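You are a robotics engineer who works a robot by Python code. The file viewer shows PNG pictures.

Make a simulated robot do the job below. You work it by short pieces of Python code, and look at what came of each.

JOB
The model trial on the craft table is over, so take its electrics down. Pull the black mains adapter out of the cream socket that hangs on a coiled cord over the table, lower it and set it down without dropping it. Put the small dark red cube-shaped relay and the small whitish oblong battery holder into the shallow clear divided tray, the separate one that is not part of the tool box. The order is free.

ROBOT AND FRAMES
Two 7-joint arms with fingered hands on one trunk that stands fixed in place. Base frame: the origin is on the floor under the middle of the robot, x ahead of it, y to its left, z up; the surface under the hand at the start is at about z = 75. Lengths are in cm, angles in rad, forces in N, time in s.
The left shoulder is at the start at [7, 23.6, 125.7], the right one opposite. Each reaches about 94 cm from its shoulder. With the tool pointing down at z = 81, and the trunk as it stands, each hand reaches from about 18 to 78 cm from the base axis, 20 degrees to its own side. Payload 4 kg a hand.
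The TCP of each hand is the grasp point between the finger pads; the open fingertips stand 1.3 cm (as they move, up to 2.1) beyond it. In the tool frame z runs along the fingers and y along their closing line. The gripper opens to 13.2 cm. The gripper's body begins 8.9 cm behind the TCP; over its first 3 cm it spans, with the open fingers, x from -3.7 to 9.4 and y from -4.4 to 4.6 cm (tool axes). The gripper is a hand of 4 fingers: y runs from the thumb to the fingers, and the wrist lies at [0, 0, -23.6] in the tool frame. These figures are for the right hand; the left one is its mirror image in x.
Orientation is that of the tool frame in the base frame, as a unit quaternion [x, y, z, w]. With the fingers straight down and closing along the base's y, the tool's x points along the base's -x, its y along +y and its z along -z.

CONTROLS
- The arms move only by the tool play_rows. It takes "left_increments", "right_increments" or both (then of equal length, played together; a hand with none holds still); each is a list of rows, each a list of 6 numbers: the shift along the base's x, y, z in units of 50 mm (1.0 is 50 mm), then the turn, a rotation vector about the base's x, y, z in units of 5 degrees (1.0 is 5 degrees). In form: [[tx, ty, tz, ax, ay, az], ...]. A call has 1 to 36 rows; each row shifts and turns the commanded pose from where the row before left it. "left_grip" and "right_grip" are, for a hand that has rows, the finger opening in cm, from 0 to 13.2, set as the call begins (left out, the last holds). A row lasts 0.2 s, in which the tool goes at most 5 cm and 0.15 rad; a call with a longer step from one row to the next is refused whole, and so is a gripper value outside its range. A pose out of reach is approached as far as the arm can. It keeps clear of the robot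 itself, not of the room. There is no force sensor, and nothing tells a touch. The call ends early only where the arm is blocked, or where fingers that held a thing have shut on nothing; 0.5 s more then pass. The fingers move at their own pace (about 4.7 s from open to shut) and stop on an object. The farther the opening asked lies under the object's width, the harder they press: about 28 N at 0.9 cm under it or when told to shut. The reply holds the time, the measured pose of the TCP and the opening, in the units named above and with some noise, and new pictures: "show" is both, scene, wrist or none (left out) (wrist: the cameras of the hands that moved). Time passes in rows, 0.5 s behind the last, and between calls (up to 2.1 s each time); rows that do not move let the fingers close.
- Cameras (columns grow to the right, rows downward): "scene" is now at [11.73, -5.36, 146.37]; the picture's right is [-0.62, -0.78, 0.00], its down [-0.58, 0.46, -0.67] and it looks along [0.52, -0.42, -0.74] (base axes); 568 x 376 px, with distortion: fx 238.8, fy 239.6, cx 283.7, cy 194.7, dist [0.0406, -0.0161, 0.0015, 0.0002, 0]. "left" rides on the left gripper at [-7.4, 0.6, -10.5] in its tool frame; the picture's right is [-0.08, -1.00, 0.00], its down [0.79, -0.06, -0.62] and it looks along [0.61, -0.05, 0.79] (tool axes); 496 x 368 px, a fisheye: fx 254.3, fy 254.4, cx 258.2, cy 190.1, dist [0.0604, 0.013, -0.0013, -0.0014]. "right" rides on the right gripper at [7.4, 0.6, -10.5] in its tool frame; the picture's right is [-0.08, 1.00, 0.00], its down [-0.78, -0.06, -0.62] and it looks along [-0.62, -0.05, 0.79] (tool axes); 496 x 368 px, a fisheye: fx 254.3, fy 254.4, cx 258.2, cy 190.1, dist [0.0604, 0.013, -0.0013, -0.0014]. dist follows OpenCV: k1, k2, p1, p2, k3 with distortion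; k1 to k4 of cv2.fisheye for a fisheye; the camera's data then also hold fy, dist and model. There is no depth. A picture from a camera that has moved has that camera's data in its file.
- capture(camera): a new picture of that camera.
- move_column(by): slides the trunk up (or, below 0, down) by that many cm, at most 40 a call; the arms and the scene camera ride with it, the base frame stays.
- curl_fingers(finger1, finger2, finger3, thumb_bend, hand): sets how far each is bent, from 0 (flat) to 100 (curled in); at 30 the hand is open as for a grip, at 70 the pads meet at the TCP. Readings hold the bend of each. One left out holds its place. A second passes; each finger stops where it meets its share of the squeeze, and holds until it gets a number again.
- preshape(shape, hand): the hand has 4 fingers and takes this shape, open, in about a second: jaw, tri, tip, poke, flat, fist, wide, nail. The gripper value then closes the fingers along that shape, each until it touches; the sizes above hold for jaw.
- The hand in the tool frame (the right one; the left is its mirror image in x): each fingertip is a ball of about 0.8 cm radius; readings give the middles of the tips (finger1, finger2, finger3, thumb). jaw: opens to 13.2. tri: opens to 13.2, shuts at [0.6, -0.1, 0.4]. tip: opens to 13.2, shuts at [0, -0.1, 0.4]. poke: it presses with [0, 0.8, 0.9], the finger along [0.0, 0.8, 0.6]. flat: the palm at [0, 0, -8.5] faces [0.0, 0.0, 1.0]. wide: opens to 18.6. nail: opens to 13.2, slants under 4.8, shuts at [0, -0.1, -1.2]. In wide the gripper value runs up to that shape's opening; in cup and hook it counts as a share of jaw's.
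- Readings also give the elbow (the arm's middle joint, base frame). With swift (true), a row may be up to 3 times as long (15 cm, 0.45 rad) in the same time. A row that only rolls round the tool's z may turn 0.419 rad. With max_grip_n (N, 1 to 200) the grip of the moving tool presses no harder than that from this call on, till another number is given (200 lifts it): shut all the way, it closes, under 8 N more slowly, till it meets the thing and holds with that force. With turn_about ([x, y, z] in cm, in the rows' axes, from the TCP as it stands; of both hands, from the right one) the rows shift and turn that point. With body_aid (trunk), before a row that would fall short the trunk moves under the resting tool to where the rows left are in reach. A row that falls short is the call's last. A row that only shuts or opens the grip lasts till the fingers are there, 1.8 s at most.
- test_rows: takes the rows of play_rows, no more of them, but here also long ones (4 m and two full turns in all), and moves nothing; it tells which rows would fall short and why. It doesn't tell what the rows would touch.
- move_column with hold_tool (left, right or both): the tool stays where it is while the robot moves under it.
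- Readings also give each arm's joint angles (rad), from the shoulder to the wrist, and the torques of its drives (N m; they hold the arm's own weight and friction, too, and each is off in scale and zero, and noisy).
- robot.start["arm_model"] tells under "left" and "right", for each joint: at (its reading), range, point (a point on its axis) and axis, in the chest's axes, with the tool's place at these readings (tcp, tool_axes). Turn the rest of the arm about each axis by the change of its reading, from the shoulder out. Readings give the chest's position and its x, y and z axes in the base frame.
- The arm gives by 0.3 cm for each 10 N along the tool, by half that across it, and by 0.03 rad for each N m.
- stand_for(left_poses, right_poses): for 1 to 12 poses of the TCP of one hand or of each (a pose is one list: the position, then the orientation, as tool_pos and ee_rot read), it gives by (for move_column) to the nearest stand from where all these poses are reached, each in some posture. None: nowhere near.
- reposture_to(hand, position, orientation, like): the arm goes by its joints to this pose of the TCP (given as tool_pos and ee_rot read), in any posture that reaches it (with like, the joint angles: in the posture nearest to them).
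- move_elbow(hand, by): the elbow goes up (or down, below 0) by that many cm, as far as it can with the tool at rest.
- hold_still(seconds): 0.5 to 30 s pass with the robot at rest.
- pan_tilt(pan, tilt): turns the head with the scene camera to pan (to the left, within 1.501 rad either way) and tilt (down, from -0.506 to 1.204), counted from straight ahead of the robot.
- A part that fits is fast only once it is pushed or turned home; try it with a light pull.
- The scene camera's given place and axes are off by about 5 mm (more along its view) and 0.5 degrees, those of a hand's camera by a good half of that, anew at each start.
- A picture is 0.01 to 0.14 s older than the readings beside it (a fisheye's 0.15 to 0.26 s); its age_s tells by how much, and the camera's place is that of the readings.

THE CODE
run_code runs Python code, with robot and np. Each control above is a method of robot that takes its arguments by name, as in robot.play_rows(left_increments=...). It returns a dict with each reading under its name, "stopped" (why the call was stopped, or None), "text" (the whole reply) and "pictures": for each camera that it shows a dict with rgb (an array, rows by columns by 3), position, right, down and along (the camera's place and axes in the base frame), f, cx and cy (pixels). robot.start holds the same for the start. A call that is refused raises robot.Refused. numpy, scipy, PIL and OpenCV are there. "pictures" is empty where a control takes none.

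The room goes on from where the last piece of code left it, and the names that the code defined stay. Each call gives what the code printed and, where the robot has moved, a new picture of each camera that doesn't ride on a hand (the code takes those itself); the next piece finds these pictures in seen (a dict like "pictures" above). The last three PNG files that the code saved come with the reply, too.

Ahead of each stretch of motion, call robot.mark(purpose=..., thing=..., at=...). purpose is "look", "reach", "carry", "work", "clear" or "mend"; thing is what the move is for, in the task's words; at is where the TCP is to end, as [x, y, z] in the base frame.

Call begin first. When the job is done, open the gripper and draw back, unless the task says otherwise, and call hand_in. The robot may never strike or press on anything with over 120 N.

Request:
begin()

```text
The code runs in /workdir/runs/start0.
t: 0.0
left_tool_pos: [55.27, -8.3, 119.09]
left_ee_rot: [0.0, 1.0, 0.002, 0.0]
left_finger_gap: 13.18
left_shape: jaw
left_bend: [30.0, 30.0, 30.0, 30.0]
left_fingertips: [[-2.31, 7.45, 0.48], [-0.01, 7.38, 0.49], [2.29, 7.36, 0.48], [-0.01, -7.61, 0.3]]
left_joint angles: [2.417, -0.26, -2.26, 1.122, -1.093, 1.117, -1.778]
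left_joint torques: [17.94, 8.41, 1.86, -6.5, -0.04, 0.25, -0.17]
left_elbow: [30.03, 12.3, 148.97]
right_tool_pos: [34.33, -49.83, 123.99]
right_ee_rot: [-0.001, 1.0, 0.0, -0.001]
right_finger_gap: 13.19
right_shape: jaw
right_bend: [30.0, 30.0, 30.0, 30.0]
right_fingertips: [[2.32, 7.43, 0.53], [0.0, 7.45, 0.48], [-2.32, 7.36, 0.58], [0.0, -7.52, 0.4]]
right_joint angles: [0.208, 2.548, -0.159, 1.906, -1.304, 0.934, 0.276]
right_joint torques: [5.29, 10.44, 5.41, -5.4, -0.03, 0.11, 0.09]
right_elbow: [4.25, -43.43, 154.23]
trunk travel left (down, up): [-73.6, 20.4]
chest position: [0.31, -0.33, 125.61]
chest axes: [[1.0, 0.0002, -0.0026], [-0.0002, 1.0, 0.002], [0.0026, -0.002, 1.0]]
head pan, tilt: [-0.674, 0.838]
at 0 s; pictures: scene
```

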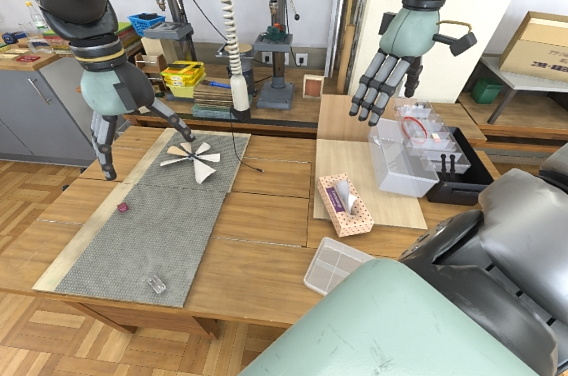

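```python
from PIL import Image
import cv2, json
print(robot.start.keys())
print(json.dumps(robot.start['arm_model'],default=str)[:3000])
def save(p,name,scale=2,crop=None):
    im=Image.fromarray(p['rgb'])
    if crop: im=im.crop(crop)
    im=im.resize((int(im.width*scale),int(im.height*scale)),Image.BICUBIC)
    im.save(name)
P={}
for c in ['scene','left','right']:
    r=robot.capture(camera=c)
    P[c]=r['pictures'][c]
    print({k:v for k,v in P[c].items() if k!='rgb'})
    save(P[c],c+'0.png',2.5)
P0=dict(P)
```

```text
dict_keys(['stopped', 'text', 't', 'left_tool_pos', 'left_ee_rot', 'left_finger_gap', 'left_shape', 'left_bend', 'left_fingertips', 'left_joint angles', 'left_joint torques', 'left_elbow', 'right_tool_pos', 'right_ee_rot', 'right_finger_gap', 'right_shape', 'right_bend', 'right_fingertips', 'right_joint angles', 'right_joint torques', 'right_elbow', 'trunk travel left (down, up)', 'chest position', 'chest axes', 'head pan, tilt', 'pictures', 'arm_model'])
{"left": {"at": [2.41711, -0.26075, -2.26072, 1.12207, -1.09188, 1.11736, -1.77832], "range": [[-1.15192, 2.96706], [-0.40143, 2.56563], [-2.56563, 2.56563], [0.03491, 2.51327], [-1.46608, 1.46608], [-2.00713, 2.00713], [-3.00197, 3.00197]], "point": [[6.67, 16.48, 0.01], [6.67, 23.81, 0.0], [13.32, 21.14, 7.56], [29.93, 12.56, 23.42], [47.77, -9.1, 20.72], [54.69, -7.66, 17.31], [54.71, -7.68, 11.81]], "axis": [[0.0, -1.0, 0.002], [-0.7506, 0.0013, 0.6608], [-0.6384, 0.2563, -0.7257], [0.6873, 0.6142, -0.3877], [-0.425, -0.0928, -0.9004], [-0.206, 0.9785, -0.0036], [-0.0041, 0.0029, 1.0]], "slides": [false, false, false, false, false, false, false], "tcp": [54.78, -7.73, -6.33], "tool_axes": [[-1.0, 0.0, -0.0041], [0.0, 1.0, -0.0029], [0.0041, -0.0029, -1.0]]}, "right": {"at": [0.20857, 2.54888, -0.15935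, 1.9052, -1.30428, 0.93427, 0.27524], "range": [[-1.15192, 2.96706], [-0.40143, 2.56563], [-2.56563, 2.56563], [0.03491, 2.51327], [-1.46608, 1.46608], [-2.00713, 2.00713], [-3.00197, 3.00197]], "point": [[6.67, -15.97, 0.08], [6.67, -23.3, 0.09], [4.86, -29.1, 8.56], [3.72, -43.05, 28.68], [31.86, -43.2, 26.94], [33.6, -49.28, 22.3], [33.62, -49.3, 16.8]], "axis": [[0.0, -1.0, 0.002], [-0.9778, -0.0004, -0.2096], [-0.1739, -0.557, 0.8121], [0.0395, 0.8201, 0.5709], [0.1586, -0.5692, 0.8067], [0.9621, 0.2726, 0.0032], [0.0042, -0.0033, -1.0]], "slides": [false, false, false, false, false, false, false], "tcp": [33.7, -49.36, -1.33], "tool_axes": [[-1.0, -0.0009, -0.0042], [-0.0009, 1.0, -0.0033], [0.0042, -0.0033, -1.0]]}}
{'position': array([ 11.73,  -5.36, 146.37]), 'right': array([-6.242e-01, -7.813e-01,  1.000e-04]), 'down': array([-0.5821,  0.4649, -0.6671]), 'along': array([ 0.5212, -0.4164, -0.745 ]), 'f': 238.8, 'cx': 283.7, 'cy': 194.7, 'fy': 239.6, 'dist': array([ 0.0406, -0.0161,  0.0015,  0.0002,  0.    ]), 'model': 'radial', 'age_s': 0.025}
{'position': array([ 62.86,  -7.69, 129.54]), 'right': array([ 0.078 , -0.997 , -0.0019]), 'down': array([-0.7838, -0.0625,  0.6178]), 'along': array([-0.616 , -0.0467, -0.7864]), 'f': 254.3, 'cx': 258.2, 'cy': 190.1, 'fy': 254.4, 'dist': array([ 0.0604,  0.013 , -0.0013, -0.0014]), 'model': 'fisheye', 'age_s': 0.245}
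{'position': array([ 26.83, -49.15, 134.57]), 'right': array([0.0777, 0.997 , 0.0012]), 'down': array([ 0.7858, -0.0619,  0.6154]), 'along': array([ 0.6136, -0.0469, -0.7882]), 'f': 254.3, 'cx': 258.2, 'cy': 190.1, 'fy': 254.4, 'dist': array([ 0.0604,  0.013 , -0.0013, -0.0014]), 'model': 'fisheye', 'age_s': 0.208}
at 0 s; pictures: scene0.png, left0.png, right0.png
```

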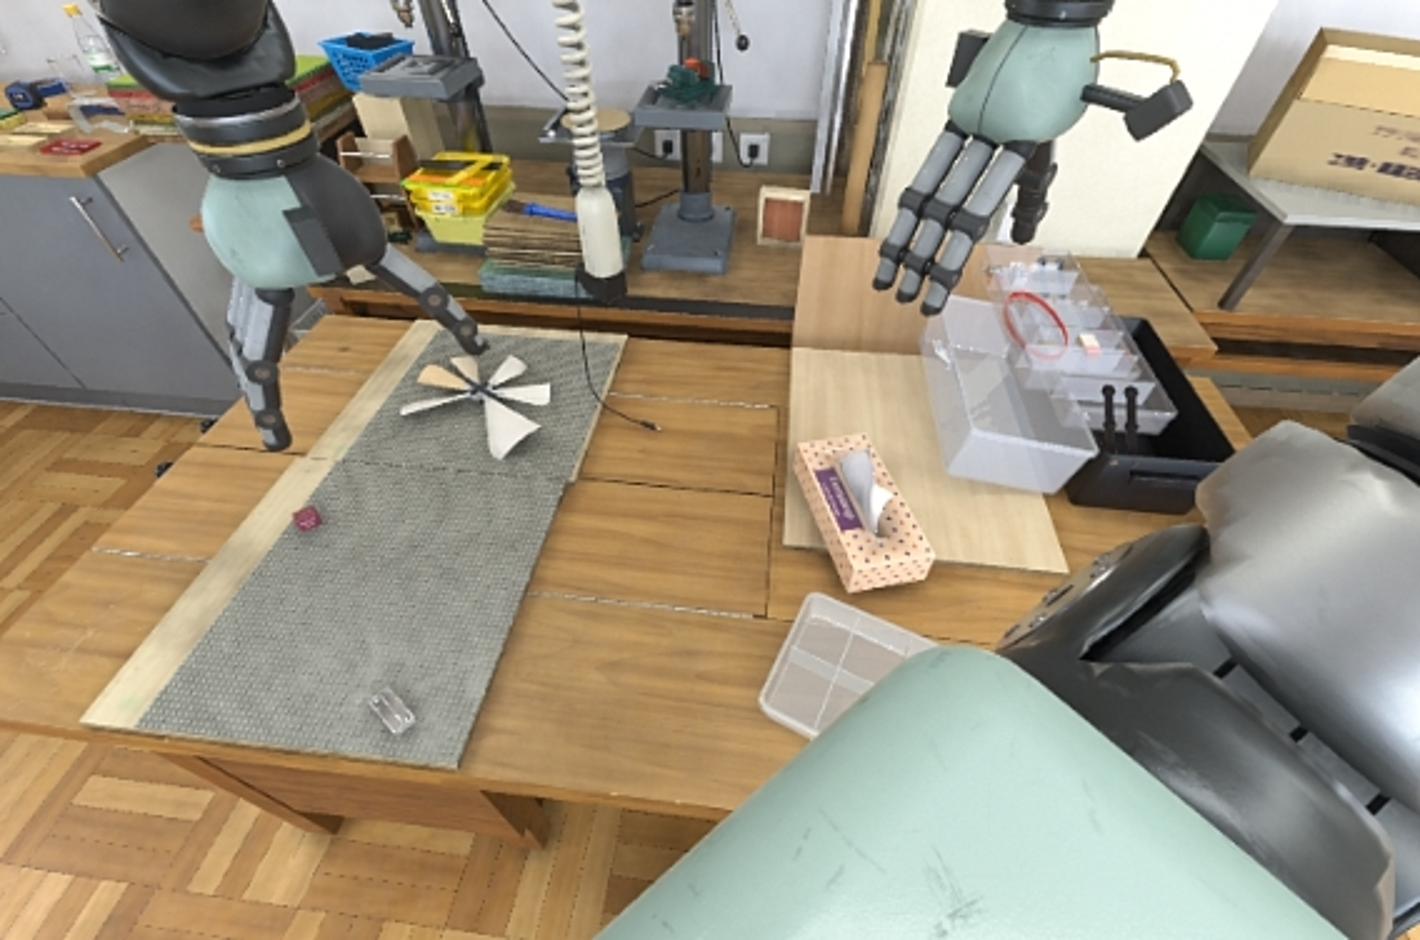

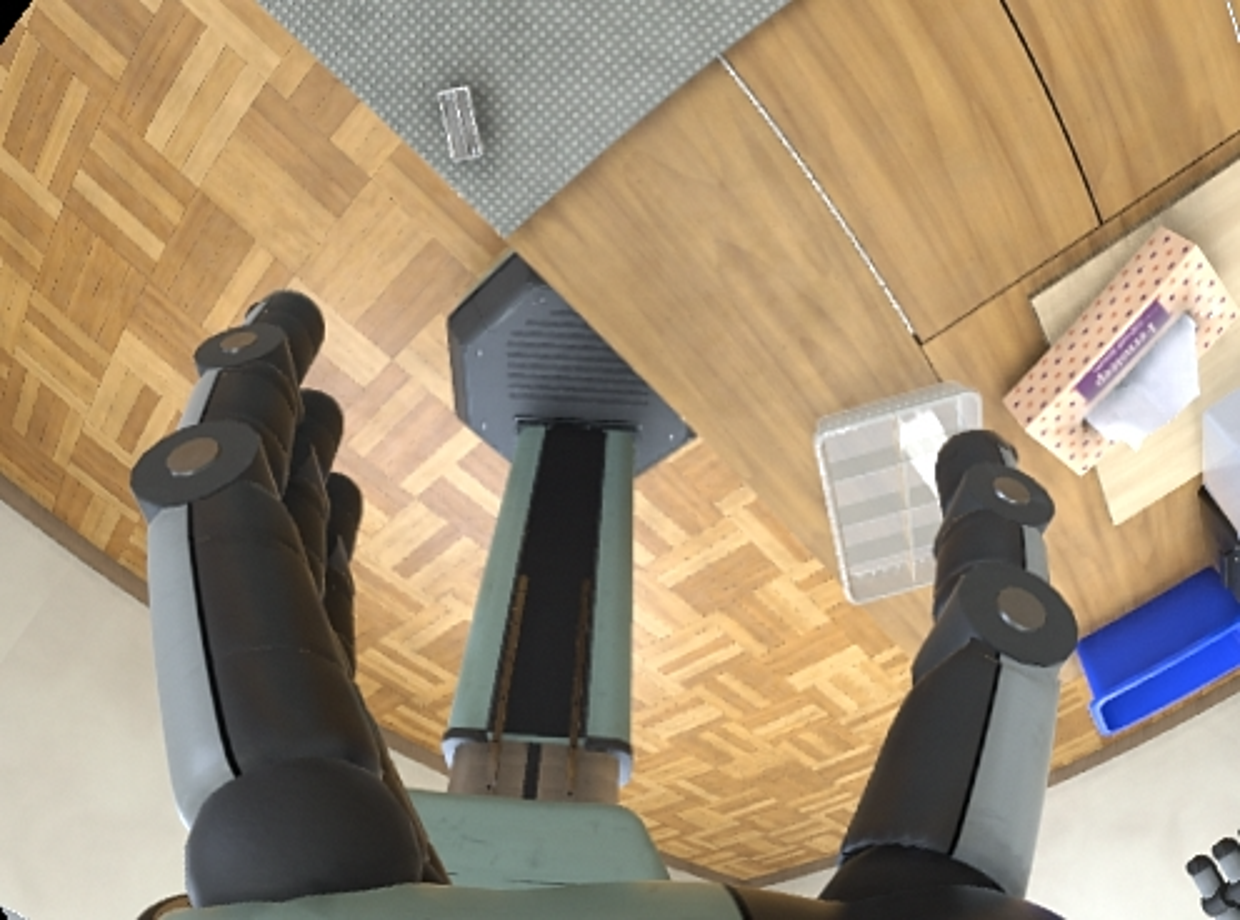

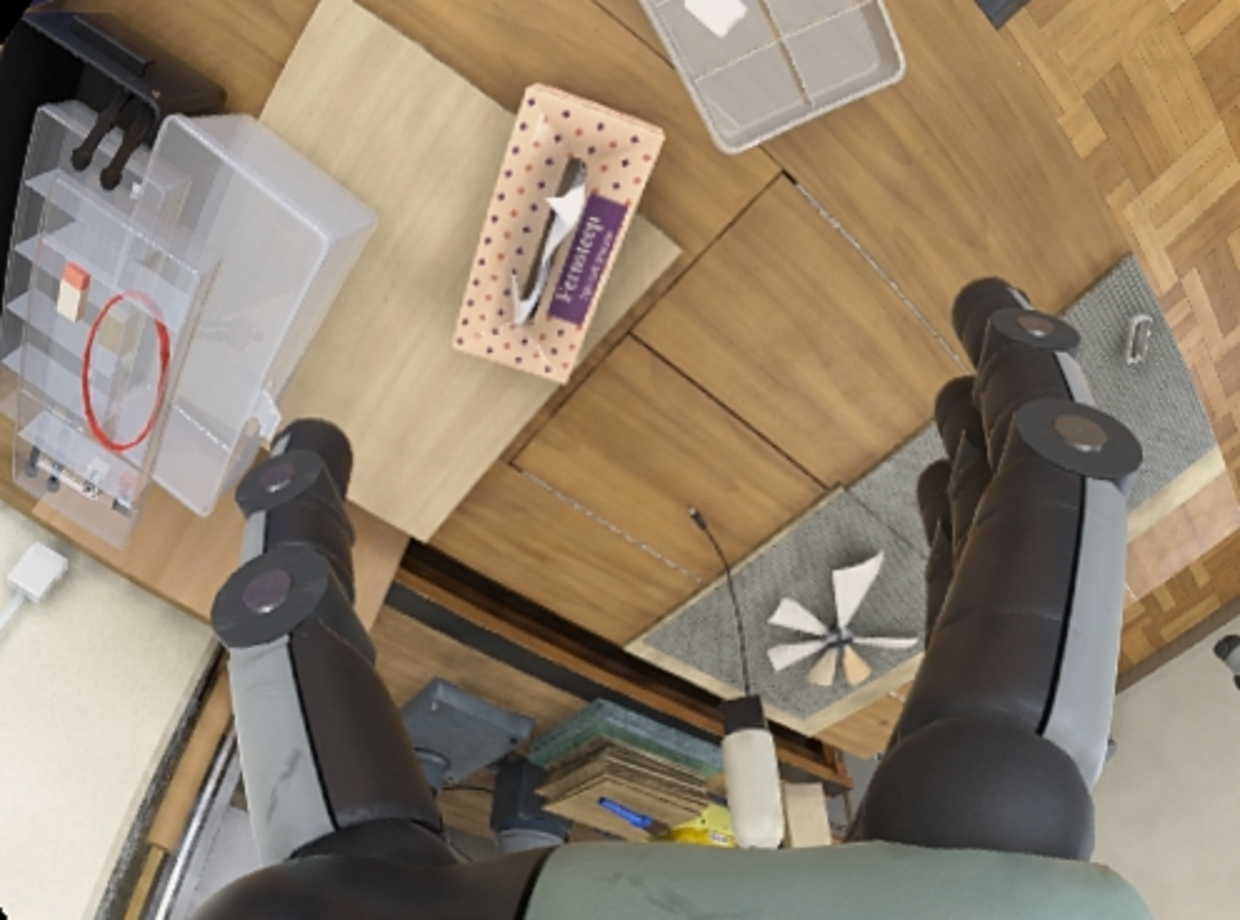

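```python
from scipy.spatial.transform import Rotation as Rot, Slerp
np.set_printoptions(precision=2,suppress=True)
def K(p): return np.array([[p['f'],0,p['cx']],[0,p['fy'],p['cy']],[0,0,1.]])
def ray(p,u,v):
    pt=np.array([[[u,v]]],float)
    if p['model']=='fisheye': n=cv2.fisheye.undistortPoints(pt,K(p),np.array(p['dist'],float))[0,0]
    else: n=cv2.undistortPointsIter(pt,K(p),np.array(p['dist'],float),None,None,(3,100,1e-9))[0,0]
    d=n[0]*np.array(p['right'])+n[1]*np.array(p['down'])+np.array(p['along'])
    return np.array(p['position'],float),d/np.linalg.norm(d)
def onz(p,u,v,z):
    o,d=ray(p,u,v); return o+d*(z-o[2])/d[2]
def proj(p,X):
    X=np.atleast_2d(np.array(X,float))-p['position']
    C=np.stack([X@p['right'],X@p['down'],X@p['along']],1)
    if p['model']=='fisheye':
        r=np.hypot(C[:,0],C[:,1]); th=np.arctan2(r,C[:,2]); k=p['dist']
        td=th*(1+k[0]*th**2+k[1]*th**4+k[2]*th**6+k[3]*th**8)
        return np.stack([p['cx']+p['f']*td*C[:,0]/r,p['cy']+p['fy']*td*C[:,1]/r],1)
    return cv2.projectPoints(C,np.zeros(3),np.zeros(3),K(p),np.array(p['dist'],float))[0][:,0]
def tri(obs):
    A=np.zeros((3,3));b=np.zeros(3);R=[]
    for p,u,v in obs:
        o,d=ray(p,u,v);M=np.eye(3)-np.outer(d,d);A+=M;b+=M@o;R.append((o,M))
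    X=np.linalg.solve(A,b)
    return X,[round(float(np.linalg.norm(M@(X-o))),2) for o,M in R]
from PIL import ImageDraw
def zoom(p,box,name,s=8,pts=None,step=10,gain=1.0):
    rgb=p['rgb']
    if gain!=1.0: rgb=(255*(rgb/255.)**(1/gain)).astype(np.uint8)
    im=Image.fromarray(rgb).crop(box); im=im.resize((im.width*s,im.height*s),Image.BICUBIC)
    d=ImageDraw.Draw(im)
    for x in range((box[0]+step-1)//step*step,box[2],step):
        X=(x-box[0]+.5)*s; d.line([X,0,X,8],fill='yellow'); d.text((X+2,8),str(x),fill='yellow')
    for y in range((box[1]+step-1)//step*step,box[3],step):
        Y=(y-box[1]+.5)*s; d.line([0,Y,8,Y],fill='yellow'); d.text((10,Y-4),str(y),fill='yellow')
    if pts is not None:
        for u,v in pts:
            X=(u-box[0]+.5)*s;Y=(v-box[1]+.5)*s; d.ellipse([X-2,Y-2,X+2,Y+2],fill='red')
    im.save(name)
def avg(c,n=8):
    ps=[robot.capture(camera=c)['pictures'][c] for _ in range(n)]
    p=dict(ps[-1]); p['rgb']=np.mean([q['rgb'] for q in ps],0).round().astype(np.uint8)
    for k in ['position','right','down','along']: p[k]=np.mean([q[k] for q in ps],0)
    return p
P0={c:avg(c) for c in ['scene','left','right']}
zoom(P0['scene'],(200,50,290,185),'a.png',8,gain=1.5)
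zoom(P0['right'],(260,190,350,350),'b.png',7,gain=1.5)
zoom(P0['scene'],(100,190,190,310),'c.png',8)
print(robot.capture(camera='scene')['text'])
```

```text
taken
at 0 s; pictures: a.png, b.png, c.png
```

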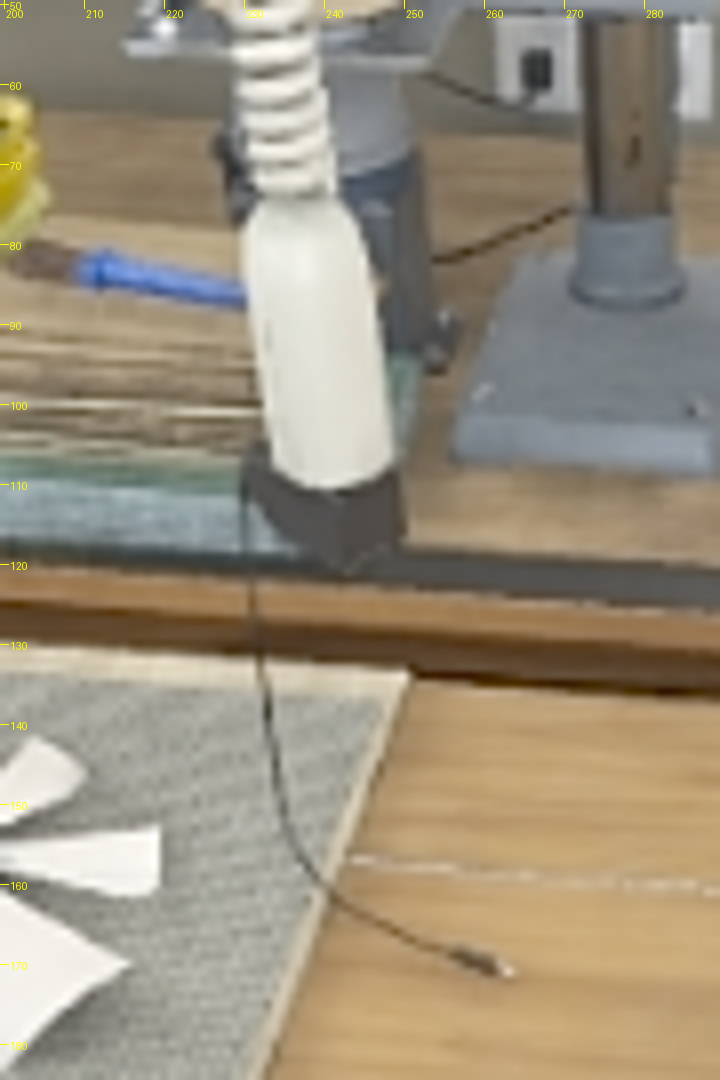

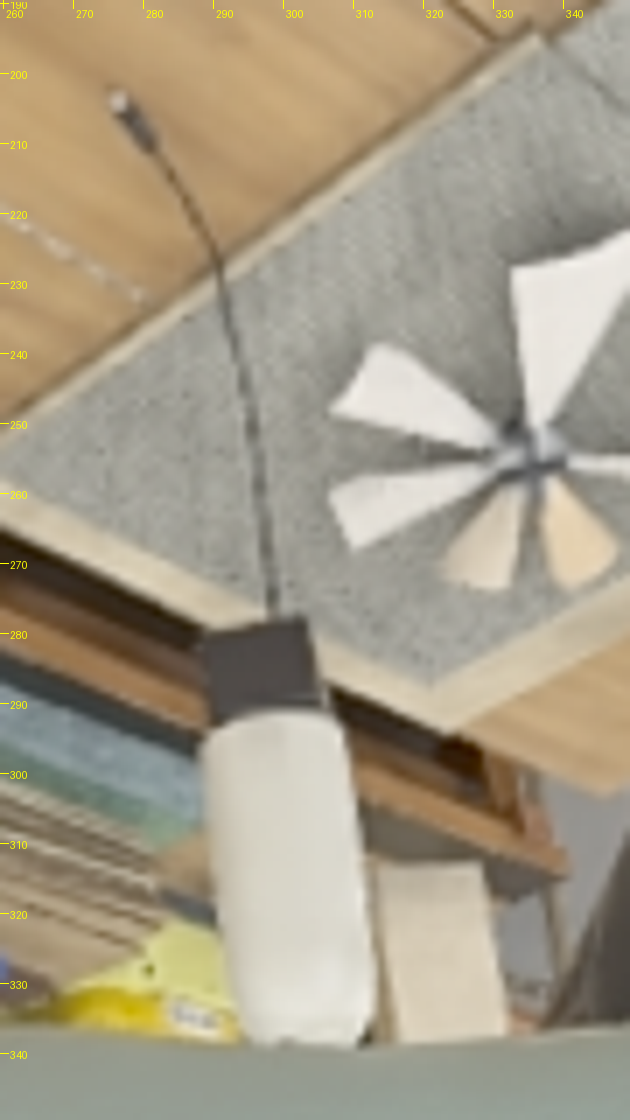

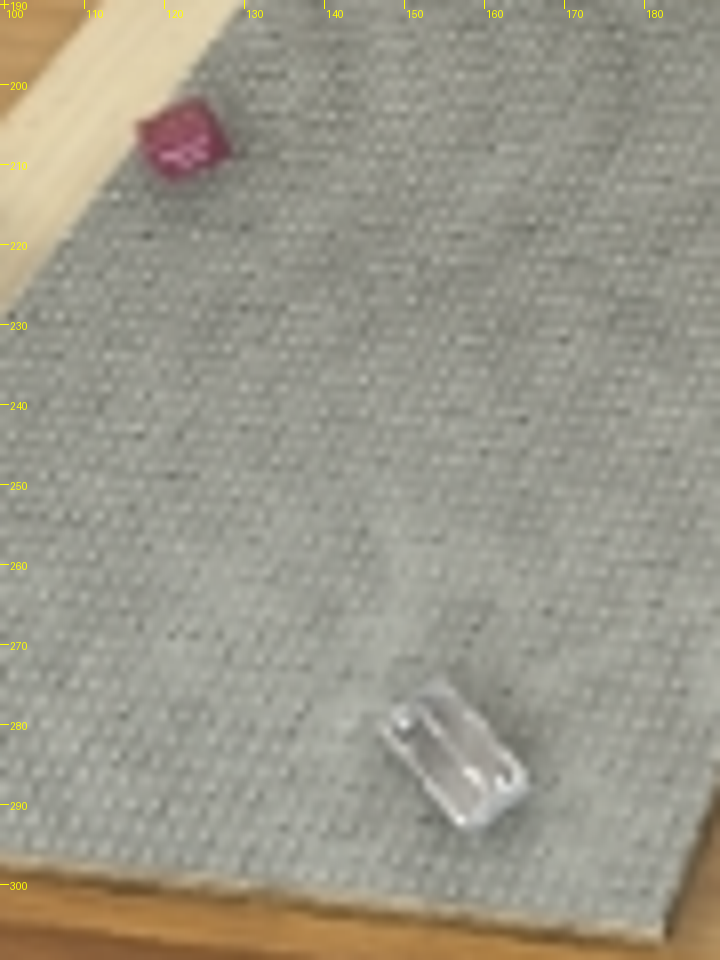

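```python
S,L,R_=P0['scene'],P0['left'],P0['right']
print('lead tip',tri([(S,262.8,170.8),(R_,276.3,203.8)]))
print('socket bottom ctr',tri([(S,240.8,106.5),(R_,298,295)]))
print('socket top',tri([(S,236.5,75),(R_,303,338)]))
print('mat corner far right',tri([(S,250.7,133.3),(R_,249.6,258.6)]))
print('mat corner near',tri([(S,182.5,307),(R_,453,101),(L,202,95)]))
print('holder',tri([(S,156.3,283.5),(R_,454.8,135),(L,183.5,49)]))
print('gap corner',tri([(S,306.5,246.5),(R_,313,68),(L,367.5,137)]))
print('tray corner',tri([(S,325,237.5),(R_,291,61),(L,392,155)]))
print('relay',onz(S,122.3,207,77))
print('fan',tri([(S,191,156),(R_,335,254)]))
zoom(L,(160,20,210,80),'a.png',14)
zoom(L,(315,140,405,255),'b.png',9)
zoom(R_,(245,0,375,75),'c.png',9)
```

```text
lead tip (array([ 79.63, -47.49,  74.  ]), [0.21, 0.21])
socket bottom ctr (array([ 84.39, -43.73, 103.53]), [0.12, 0.12])
socket top (array([ 84.02, -43.64, 114.59]), [0.33, 0.33])
mat corner far right (array([105.94, -58.57,  75.07]), [0.21, 0.21])
mat corner near (array([46.11,  3.02, 75.65]), [0.1, 0.34, 0.38])
holder (array([56.14,  6.26, 76.98]), [0.31, 0.39, 0.48])
gap corner (array([ 38.88, -37.08,  74.35]), [0.12, 0.27, 0.29])
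tray corner (array([ 36.43, -42.81,  78.09]), [0.39, 0.11, 0.34])
relay [92.65  5.98 77.  ]
fan (array([104.74, -25.99,  76.9 ]), [0.12, 0.12])
at 0 s; pictures: a.png, b.png, c.png
```

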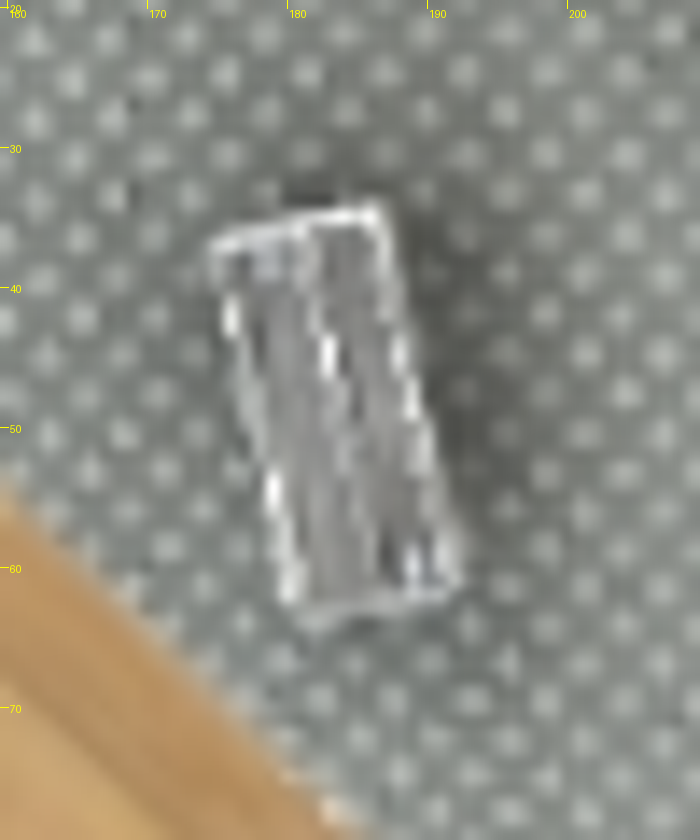

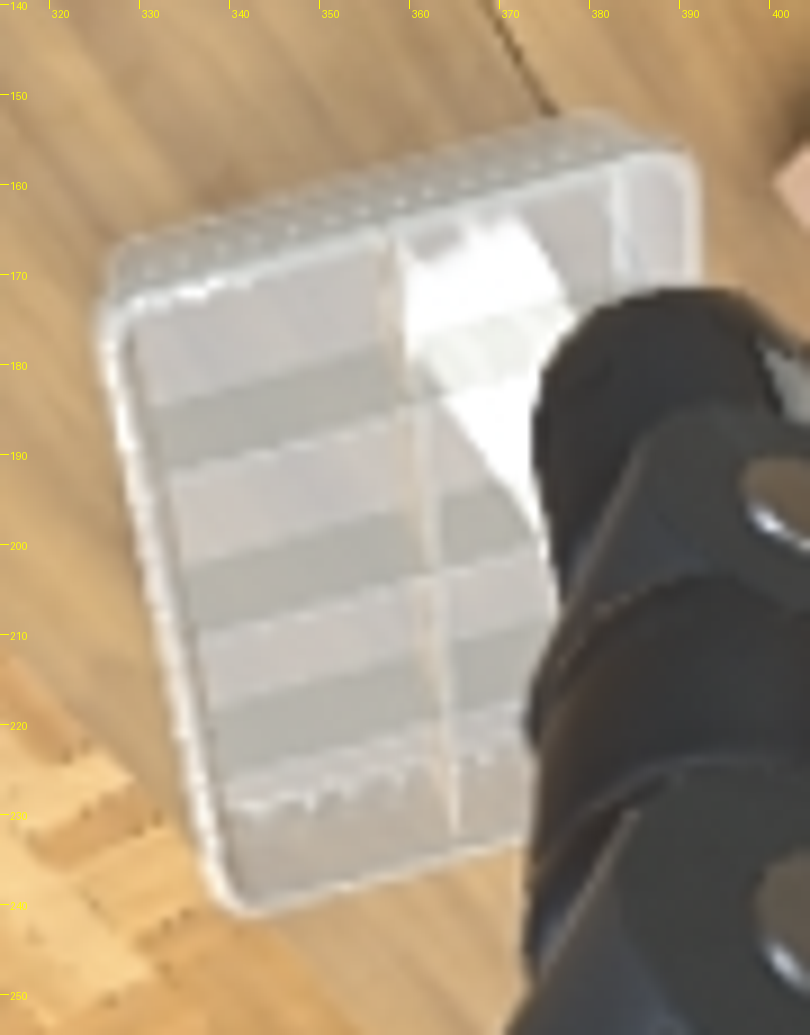

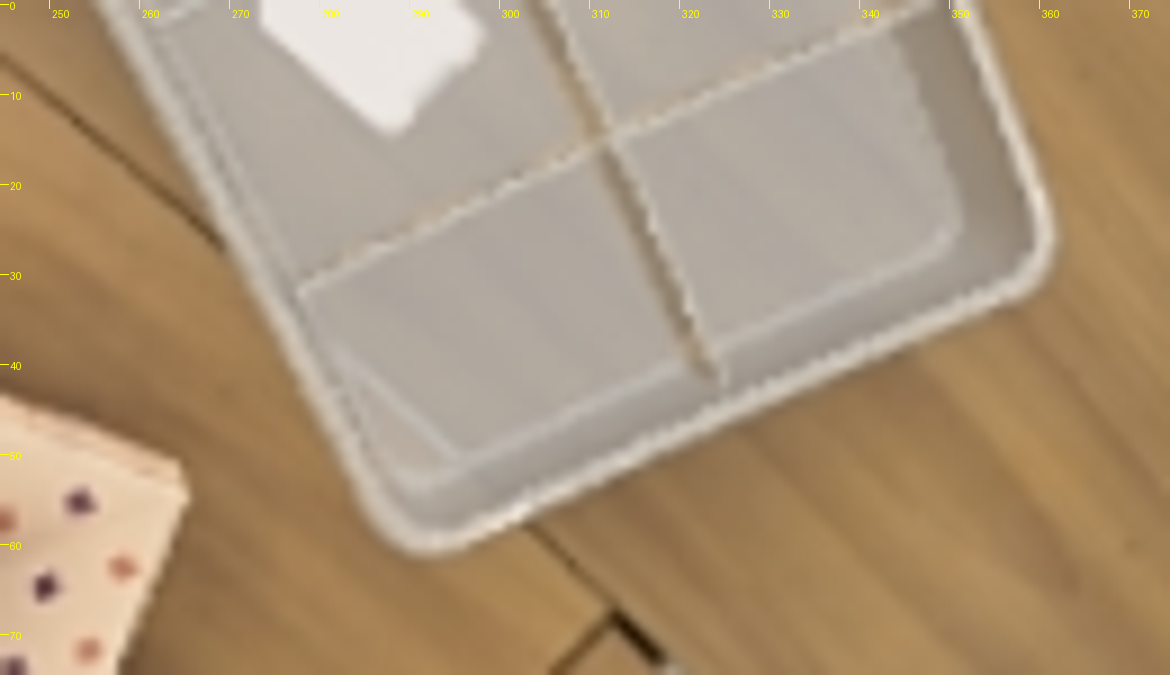

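```python
def topdown(p,z,xr,yr,s,name=None,grid=10):
    xs=np.arange(xr[1],xr[0],-1/s); ys=np.arange(yr[1],yr[0],-1/s)
    Y,X=np.meshgrid(ys,xs)
    W=np.stack([X.ravel(),Y.ravel(),np.full(X.size,z)],1)
    uv=proj(p,W).astype(np.float32).reshape(X.shape+(2,))
    C=W-p['position']; cs=(C@p['along'])/np.linalg.norm(C,axis=1)
    uv[(cs<(0.5 if p['model']!='fisheye' else 0.1)).reshape(X.shape)]=-10
    im=Image.fromarray(cv2.remap(p['rgb'],uv[...,0],uv[...,1],cv2.INTER_CUBIC))
    d=ImageDraw.Draw(im)
    for x in range(int(np.ceil(xr[0]/grid)*grid),int(xr[1])+1,grid):
        for y in range(int(np.ceil(yr[0]/grid)*grid),int(yr[1])+1,grid):
            u=(yr[1]-y)*s;v=(xr[1]-x)*s
            d.line([u-3,v,u+3,v],fill='blue');d.line([u,v-3,u,v+3],fill='blue')
        d.text((2,(xr[1]-x)*s),str(x),fill='red')
    for y in range(int(np.ceil(yr[0]/grid)*grid),int(yr[1])+1,grid): d.text(((yr[1]-y)*s,2),str(y),fill='red')
    if name: im.save(name)
    return im
topdown(S,75,(-20,140),(-120,50),6,'a.png');topdown(R_,75,(-20,140),(-120,50),6,'b.png');topdown(L,75,(-20,140),(-120,50),6,'c.png')
def Rtool(zdir,ydir):
    z=np.array(zdir,float);z/=np.linalg.norm(z);y=np.array(ydir,float);y-=z*(y@z);y/=np.linalg.norm(y)
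    return Rot.from_matrix(np.stack([np.cross(y,z),y,z],1))
for t in [30,40,45,50,55,60,65]:
    a=np.radians(t)
    for h,az in [('left',-11.6),('right',19)]:
        b=np.radians(az)
        q=Rtool([np.sin(a)*np.cos(b),np.sin(a)*np.sin(b),-np.cos(a)],[-np.sin(b),np.cos(b),0]).as_quat()
        r=robot.stand_for(**{h+'_poses':[[92.6,6,77.5]+list(q)]})
        print(t,h,r['text'])
```

```text
30 left by: None
30 right by: None
40 left by: None
40 right by: None
45 left by: None
45 right by: None
50 left by: None
50 right by: None
55 left by: None
55 right by: None
60 left by: -30.0
60 right by: None
65 left by: -30.0
65 right by: None
at 0 s; pictures: scene, a.png, b.png, c.png
```

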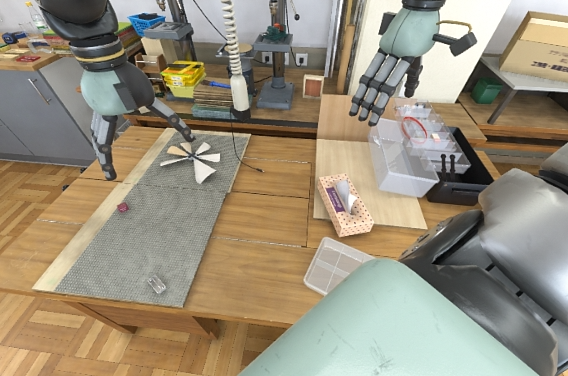

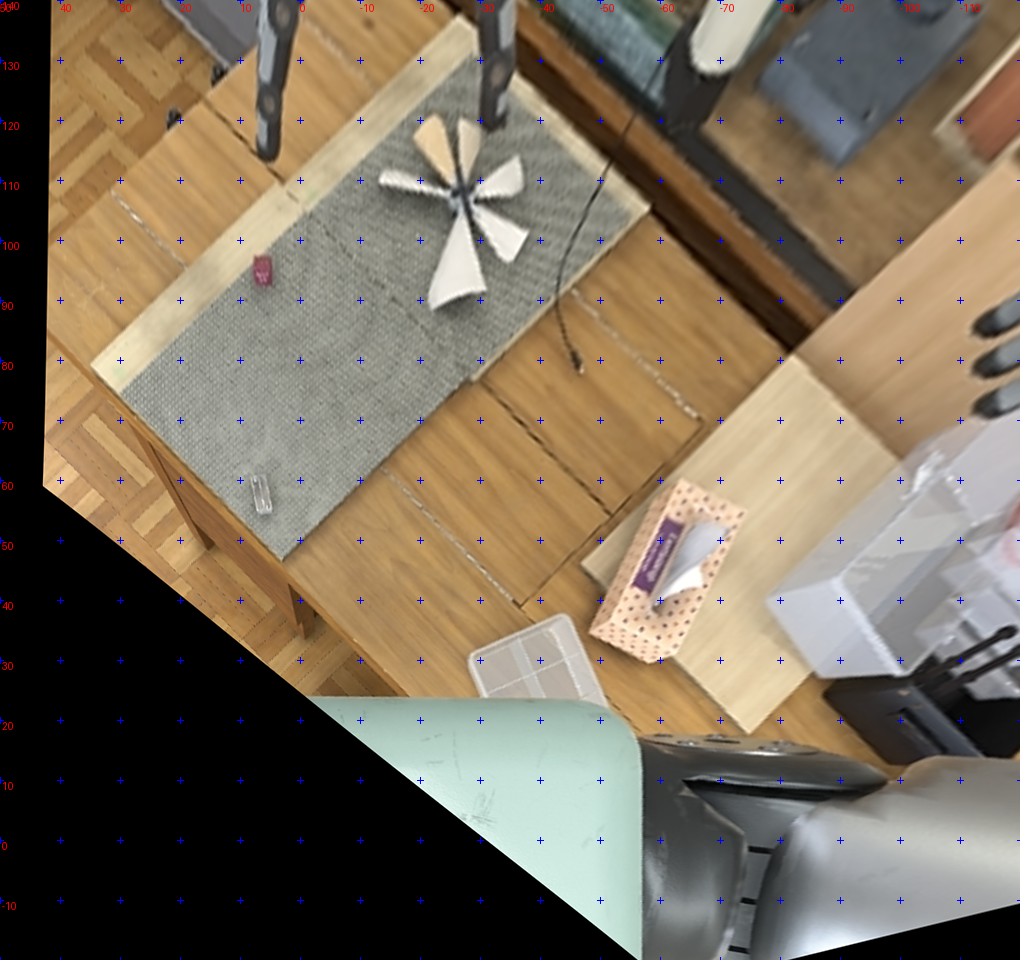

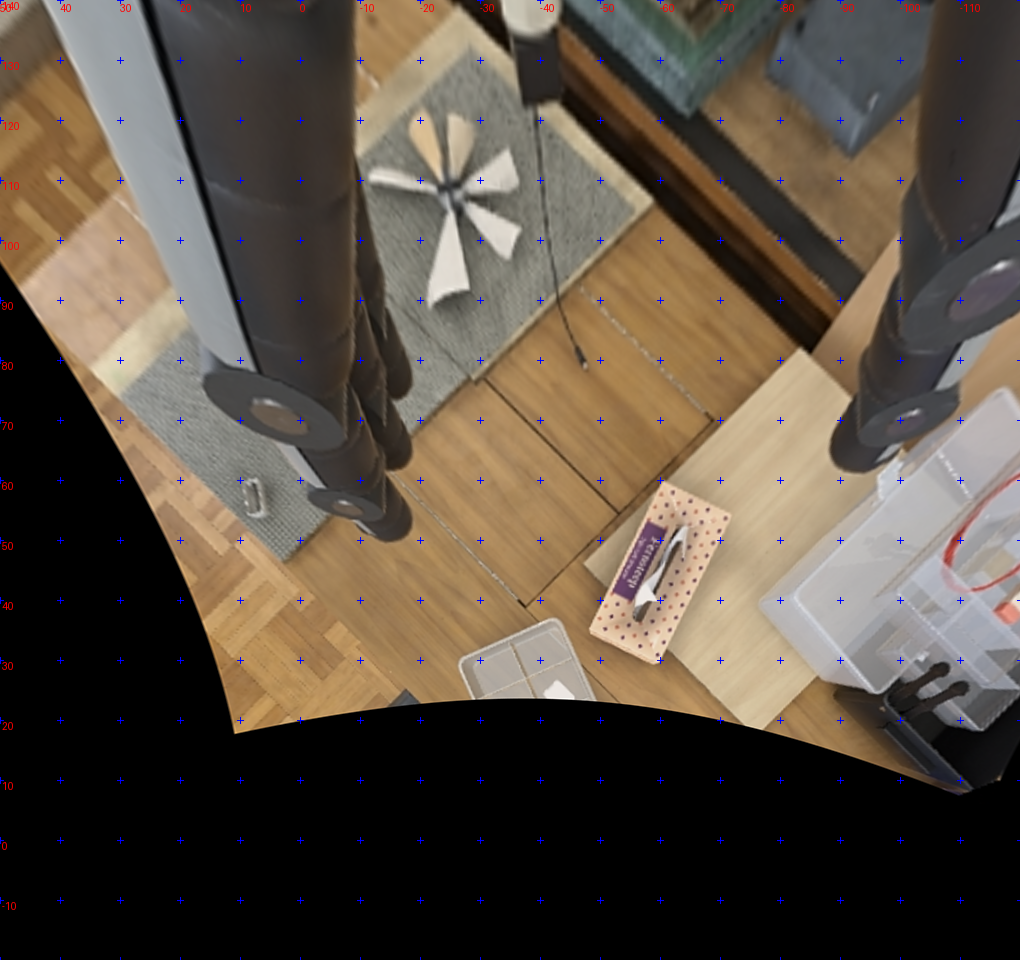

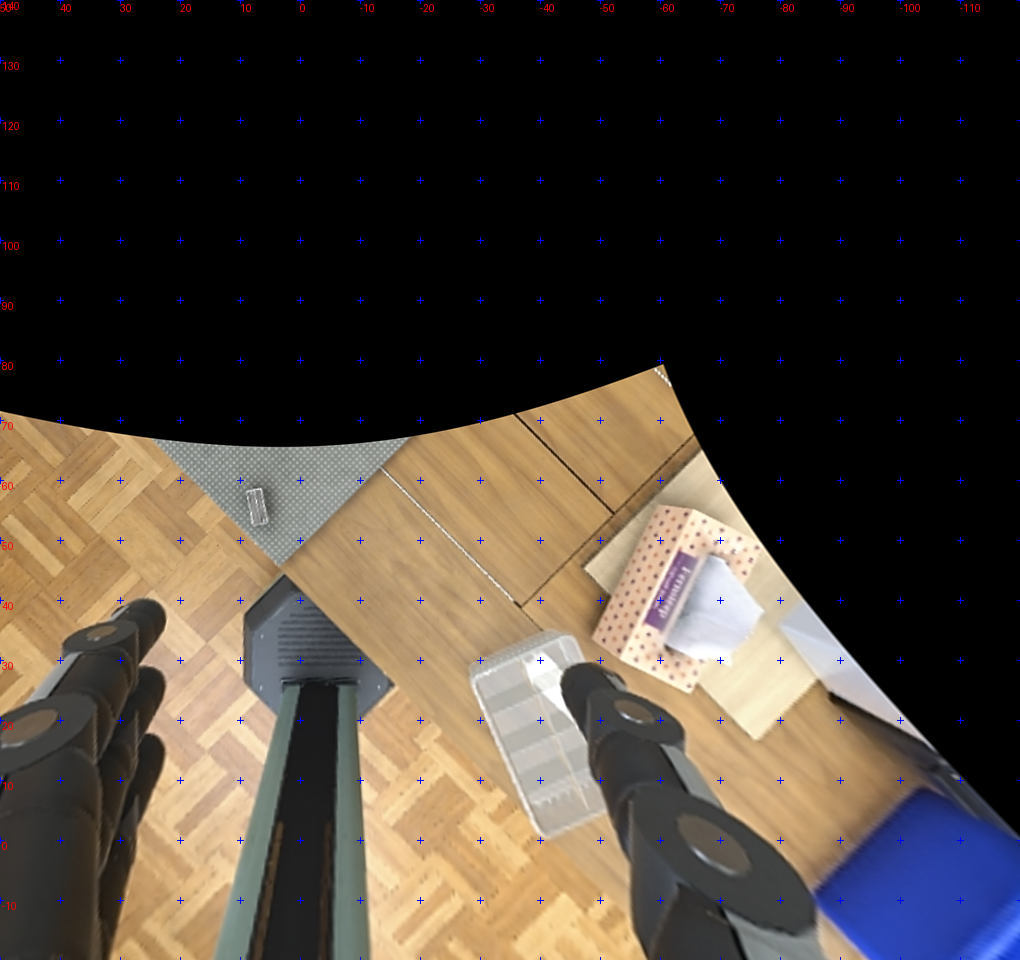

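```python
from scipy.optimize import least_squares, minimize
AM=robot.start['arm_model']
def fk(h,q,chest=(0.31,-0.33,125.61),full=False):
    m=AM[h];Rm=np.eye(3);t=np.zeros(3);pts=[]
    for i in range(7):
        p=np.array(m['point'][i]);a=np.array(m['axis'][i]);a=a/np.linalg.norm(a)
        pts.append(Rm@p+t)
        th=q[i]-m['at'][i];Kx=np.array([[0,-a[2],a[1]],[a[2],0,-a[0]],[-a[1],a[0],0]])
        Ri=np.eye(3)+np.sin(th)*Kx+(1-np.cos(th))*Kx@Kx
        t=t+Rm@(p-Ri@p);Rm=Rm@Ri
    CA=np.array(robot.start['chest axes']).T
    pos=CA@(Rm@np.array(m['tcp'])+t)+chest; Rt=CA@Rm@np.array(m['tool_axes']).T
    if full: return pos,Rt,np.array([CA@p+chest for p in pts])
    return pos,Rt
for h in ['left','right']: print(fk(h,robot.start[h+'_joint angles'],full=True))
def ik(h,pos,R,q0,cz=125.61,w=0.02,marg=0.03):
    rg=np.array(AM[h]['range']);lo=rg[:,0]+marg;hi=rg[:,1]-marg
    Rm=R.as_matrix();q0=np.clip(np.array(q0,float),lo+1e-4,hi-1e-4)
    def f(q):
        p,Rt=fk(h,q,(0.31,-0.33,cz))
        return np.r_[p-pos,20*Rot.from_matrix(Rt@Rm.T).as_rotvec(),w*(q-q0)]
    s=least_squares(f,q0,bounds=(lo,hi),max_nfev=80)
    return s.x,np.linalg.norm(s.fun[:6])
def Raz(tilt,az,roll=0):
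    a=np.radians(tilt);b=np.radians(az)
    return Rtool([np.sin(a)*np.cos(b),np.sin(a)*np.sin(b),-np.cos(a)],[-np.sin(b),np.cos(b),0])*Rot.from_euler('z',roll,degrees=True)
ql0=np.array(robot.start['left_joint angles']);qr0=np.array(robot.start['right_joint angles'])
for t in [40,45,50,55,60,70]:
    for cz in [110,105,100,95,90]:
        q,e=ik('left',[92.6,6,77.5],Raz(t,-11.6),ql0,cz)
        print(t,cz,q,round(e,2),fk('left',q,(0.31,-0.33,cz),True)[2][3])
for t in [0,15,30,45,60]:
  for az in [-30,-68,-90,-112]:
    print(t,az,robot.stand_for(left_poses=[[28,-32.5,79]+list(Raz(t,az).as_quat())])['text'],end=' | ')
  print()
```

```text
(array([ 55.08,  -8.02, 119.14]), array([[-1., -0.,  0.],
       [-0.,  1., -0.],
       [-0., -0., -1.]]), array([[  6.98,  16.15, 125.64],
       [  6.98,  23.48, 125.64],
       [ 13.65,  20.81, 133.18],
       [ 30.3 ,  12.21, 148.98],
       [ 48.14,  -9.44, 146.21],
       [ 55.05,  -7.99, 142.78],
       [ 55.06,  -8.  , 137.28]]))
(array([ 34.02, -49.66, 124.04]), array([[-1., -0.,  0.],
       [-0.,  1., -0.],
       [-0., -0., -1.]]), array([[  6.98, -16.3 , 125.64],
       [  6.98, -23.63, 125.64],
       [  5.2 , -29.45, 134.1 ],
       [  4.13, -43.46, 154.18],
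       [ 32.27, -43.57, 152.34],
       [ 34.  , -49.64, 147.67],
       [ 34.  , -49.64, 142.17]]))
40 110 [ 1.45 -0.17 -2.54  0.2  -0.37  0.38 -2.24] 2.67 [ 40.38  15.86 103.51]
40 105 [ 1.53 -0.18 -2.54  0.2  -0.43  0.44 -2.24] 2.06 [ 40.75  15.66 101.2 ]
40 100 [ 1.61 -0.18 -2.54  0.21 -0.48  0.51 -2.25] 1.75 [40.92 15.54 98.9 ]
40 95 [ 1.69 -0.18 -2.54  0.22 -0.52  0.56 -2.25] 1.72 [40.89 15.49 96.55]
40 90 [ 1.77 -0.18 -2.54  0.24 -0.55  0.61 -2.26] 1.93 [40.69 15.53 94.1 ]
45 110 [ 1.43 -0.17 -2.54  0.19 -0.33  0.32 -2.23] 1.66 [ 40.25  15.89 102.85]
45 105 [ 1.52 -0.18 -2.54  0.2  -0.39  0.39 -2.24] 0.96 [ 40.67  15.65 100.59]
45 100 [ 1.6  -0.18 -2.54  0.21 -0.45  0.46 -2.24] 0.59 [40.88 15.48 98.34]
45 95 [ 1.68 -0.18 -2.54  0.22 -0.49  0.52 -2.24] 0.5 [40.89 15.41 96.04]
45 90 [ 1.75 -0.18 -2.54  0.23 -0.53  0.57 -2.25] 0.68 [40.71 15.42 93.63]
50 110 [ 1.41 -0.17 -2.54  0.19 -0.28  0.26 -2.23] 0.74 [ 40.1   15.96 102.11]
50 105 [ 1.54 -0.15 -2.54  0.29 -0.34  0.28 -2.2 ] 0.0 [ 40.96  16.64 101.25]
50 100 [ 1.67 -0.09 -2.46  0.45 -0.41  0.25 -2.24] 0.0 [ 41.44  18.22 101.04]
50 95 [ 1.78 -0.09 -2.52  0.52 -0.4   0.31 -2.15] 0.0 [41.19 18.52 99.63]
50 90 [ 1.82 -0.1  -2.41  0.45 -0.52  0.36 -2.28] 0.0 [40.87 18.03 96.17]
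55 110 [ 1.42 -0.14 -2.54  0.27 -0.22  0.14 -2.21] 0.0 [ 40.4   16.99 102.48]
55 105 [ 1.61 -0.07 -2.54  0.55 -0.26  0.07 -2.15] 0.0 [ 41.59  19.4  103.9 ]
55 100 [ 1.73 -0.04 -2.54  0.65 -0.29  0.09 -2.12] 0.0 [ 41.57  20.2  103.03]
55 95 [ 1.83 -0.04 -2.54  0.7  -0.32  0.13 -2.1 ] 0.0 [ 41.14  20.48 101.34]
55 90 [ 1.91 -0.04 -2.54  0.7  -0.36  0.2  -2.09] 0.0 [40.54 20.39 99.  ]
60 110 [ 1.47 -0.07 -2.54  0.47 -0.15 -0.05 -2.19] 0.0 [ 41.08  19.19 104.11]
60 105 [ 1.63 -0.03 -2.54  0.66 -0.19 -0.08 -2.15] 0.0 [ 41.74  20.74 104.37]
60 100 [ 1.74 -0.01 -2.54  0.76 -0.23 -0.06 -2.12] 0.0 [ 41.62  21.47 103.45]
60 95 [ 1.84  0.   -2.54  0.81 -0.26 -0.02 -2.09] 0.0 [ 41.13  21.79 101.88]
60 90 [ 1.93  0.   -2.54  0.82 -0.3   0.04 -2.07] 0.0 [40.42 21.8  99.75]
70 110 [ 1.44 -0.03 -2.54  0.56  0.01 -0.28 -2.23] 0.0 [ 41.01  20.7  102.96]
70 105 [ 1.59  0.02 -2.54  0.75 -0.04 -0.32 -2.19] 0.0 [ 41.79  22.28 103.25]
70 100 [ 1.72  0.04 -2.54  0.86 -0.09 -0.31 -2.16] 0.0 [ 41.76  23.12 102.57]
70 95 [ 1.83  0.05 -2.54  0.93 -0.14 -0.28 -2.12] 0.0 [ 41.28  23.56 101.3 ]
70 90 [ 1.92  0.06 -2.54  0.97 -0.18 -0.23 -2.09] 0.0 [40.53 23.71 99.55]
0 -30 by: None | 0 -68 by: None | 0 -90 by: None | 0 -112 by: None | 
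15 -30 by: None | 15 -68 by: None | 15 -90 by: None | 15 -112 by: None | 
30 -30 by: None | 30 -68 by: 0.0 | 30 -90 by: 0.0 | 30 -112 by: -10.0 | 
45 -30 by: None | 45 -68 by: 0.0 | 45 -90 by: 0.0 | 45 -112 by: -10.0 | 
60 -30 by: None | 60 -68 by: 0.0 | 60 -90 by: 0.0 | 60 -112 by: -10.0 |
at 0 s; pictures: scene
```

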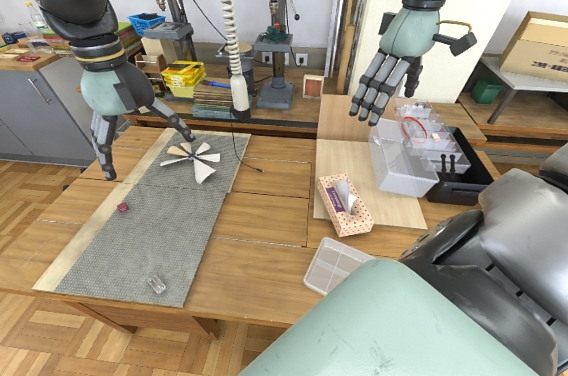

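```python
zoom(S,(295,230,385,305),'a.png',10)
ims=[topdown(p,78.3,(0,45),(-60,-20),12,grid=5) for p in (S,R_,L)]
W=Image.new('RGB',(sum(i.width for i in ims),ims[0].height));x=0
for i in ims: W.paste(i,(x,0));x+=i.width
W.save('b.png')
zoom(S,(220,95,260,130),'c.png',22,gain=2.2,step=5)
rng=np.random.default_rng(0)
def iks(h,pos,R,cz,n=14):
    out=[];rg=np.array(AM[h]['range'])
    for i in range(n):
        q,e=ik(h,pos,R,rng.uniform(rg[:,0],rg[:,1]),cz,w=0.005)
        if e<0.1: out.append((q,fk(h,q,(0.31,-0.33,cz),True)[2][3]))
    out.sort(key=lambda a:-a[1][2])
    for q,el in out: print(q,el)
    return out
for cz in [125.6,112]:
    print(cz);iks('right',[84.3,-43.7,101],Raz(68,10,180),cz)
```

```text
125.6
[ 1.72  0.07  2.27  1.05  0.76 -0.69 -1.35] [ 41.36 -28.6  128.82]
[ 1.78  0.82 -2.54  1.14  0.27 -0.04 -2.64] [ 32.03 -47.76 128.24]
[ 1.56 -0.08  1.91  1.07  0.66 -0.92 -0.93] [ 41.83 -23.83 124.21]
[ 1.55  0.94 -2.02  1.15  0.04 -0.   -2.95] [ 29.66 -50.07 123.85]
[ 1.53  0.95 -1.98  1.15  0.03 -0.   -2.97] [ 29.54 -50.15 123.54]
[ 1.53  0.95 -1.98  1.15  0.03 -0.   -2.97] [ 29.54 -50.15 123.54]
[ 1.53  0.95 -1.98  1.15  0.03 -0.   -2.97] [ 29.54 -50.15 123.54]
[ 0.83  0.8  -0.56  1.11 -0.51 -0.16  2.53] [ 27.51 -47.46 110.56]
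112
[ 2.1   0.2   2.54  1.17  0.79 -0.32 -1.65] [ 37.34 -32.28 126.86]
[-0.94  2.45  0.21  1.25  0.27  0.01 -2.37] [ 30.66 -45.36 125.58]
[-0.99  2.33  0.44  1.26  0.12  0.04 -2.54] [ 29.41 -47.81 123.37]
[ 1.93  0.97 -2.17  1.26 -0.16  0.03 -2.85] [ 27.9  -50.9  117.96]
[ 1.34  1.   -1.14  1.22 -0.55 -0.1   2.97] [ 27.87 -51.33 108.46]
[ 1.24  0.97 -0.95  1.21 -0.61 -0.15  2.88] [ 28.17 -50.8  106.62]
[ 1.25 -0.17  1.08  1.26  0.24 -1.27  0.21] [ 40.42 -20.41 102.65]
[ 1.02  0.09  0.78  1.18 -0.75 -1.13  1.41] [ 37.44 -28.96  95.89]
[ 0.93  0.44  0.26  1.12 -0.95 -0.74  2.07] [ 33.62 -39.25  95.81]
[ 0.93  0.42  0.3   1.12 -0.95 -0.77  2.04] [ 33.9  -38.58  95.64]
at 0 s; pictures: a.png, b.png, c.png
```

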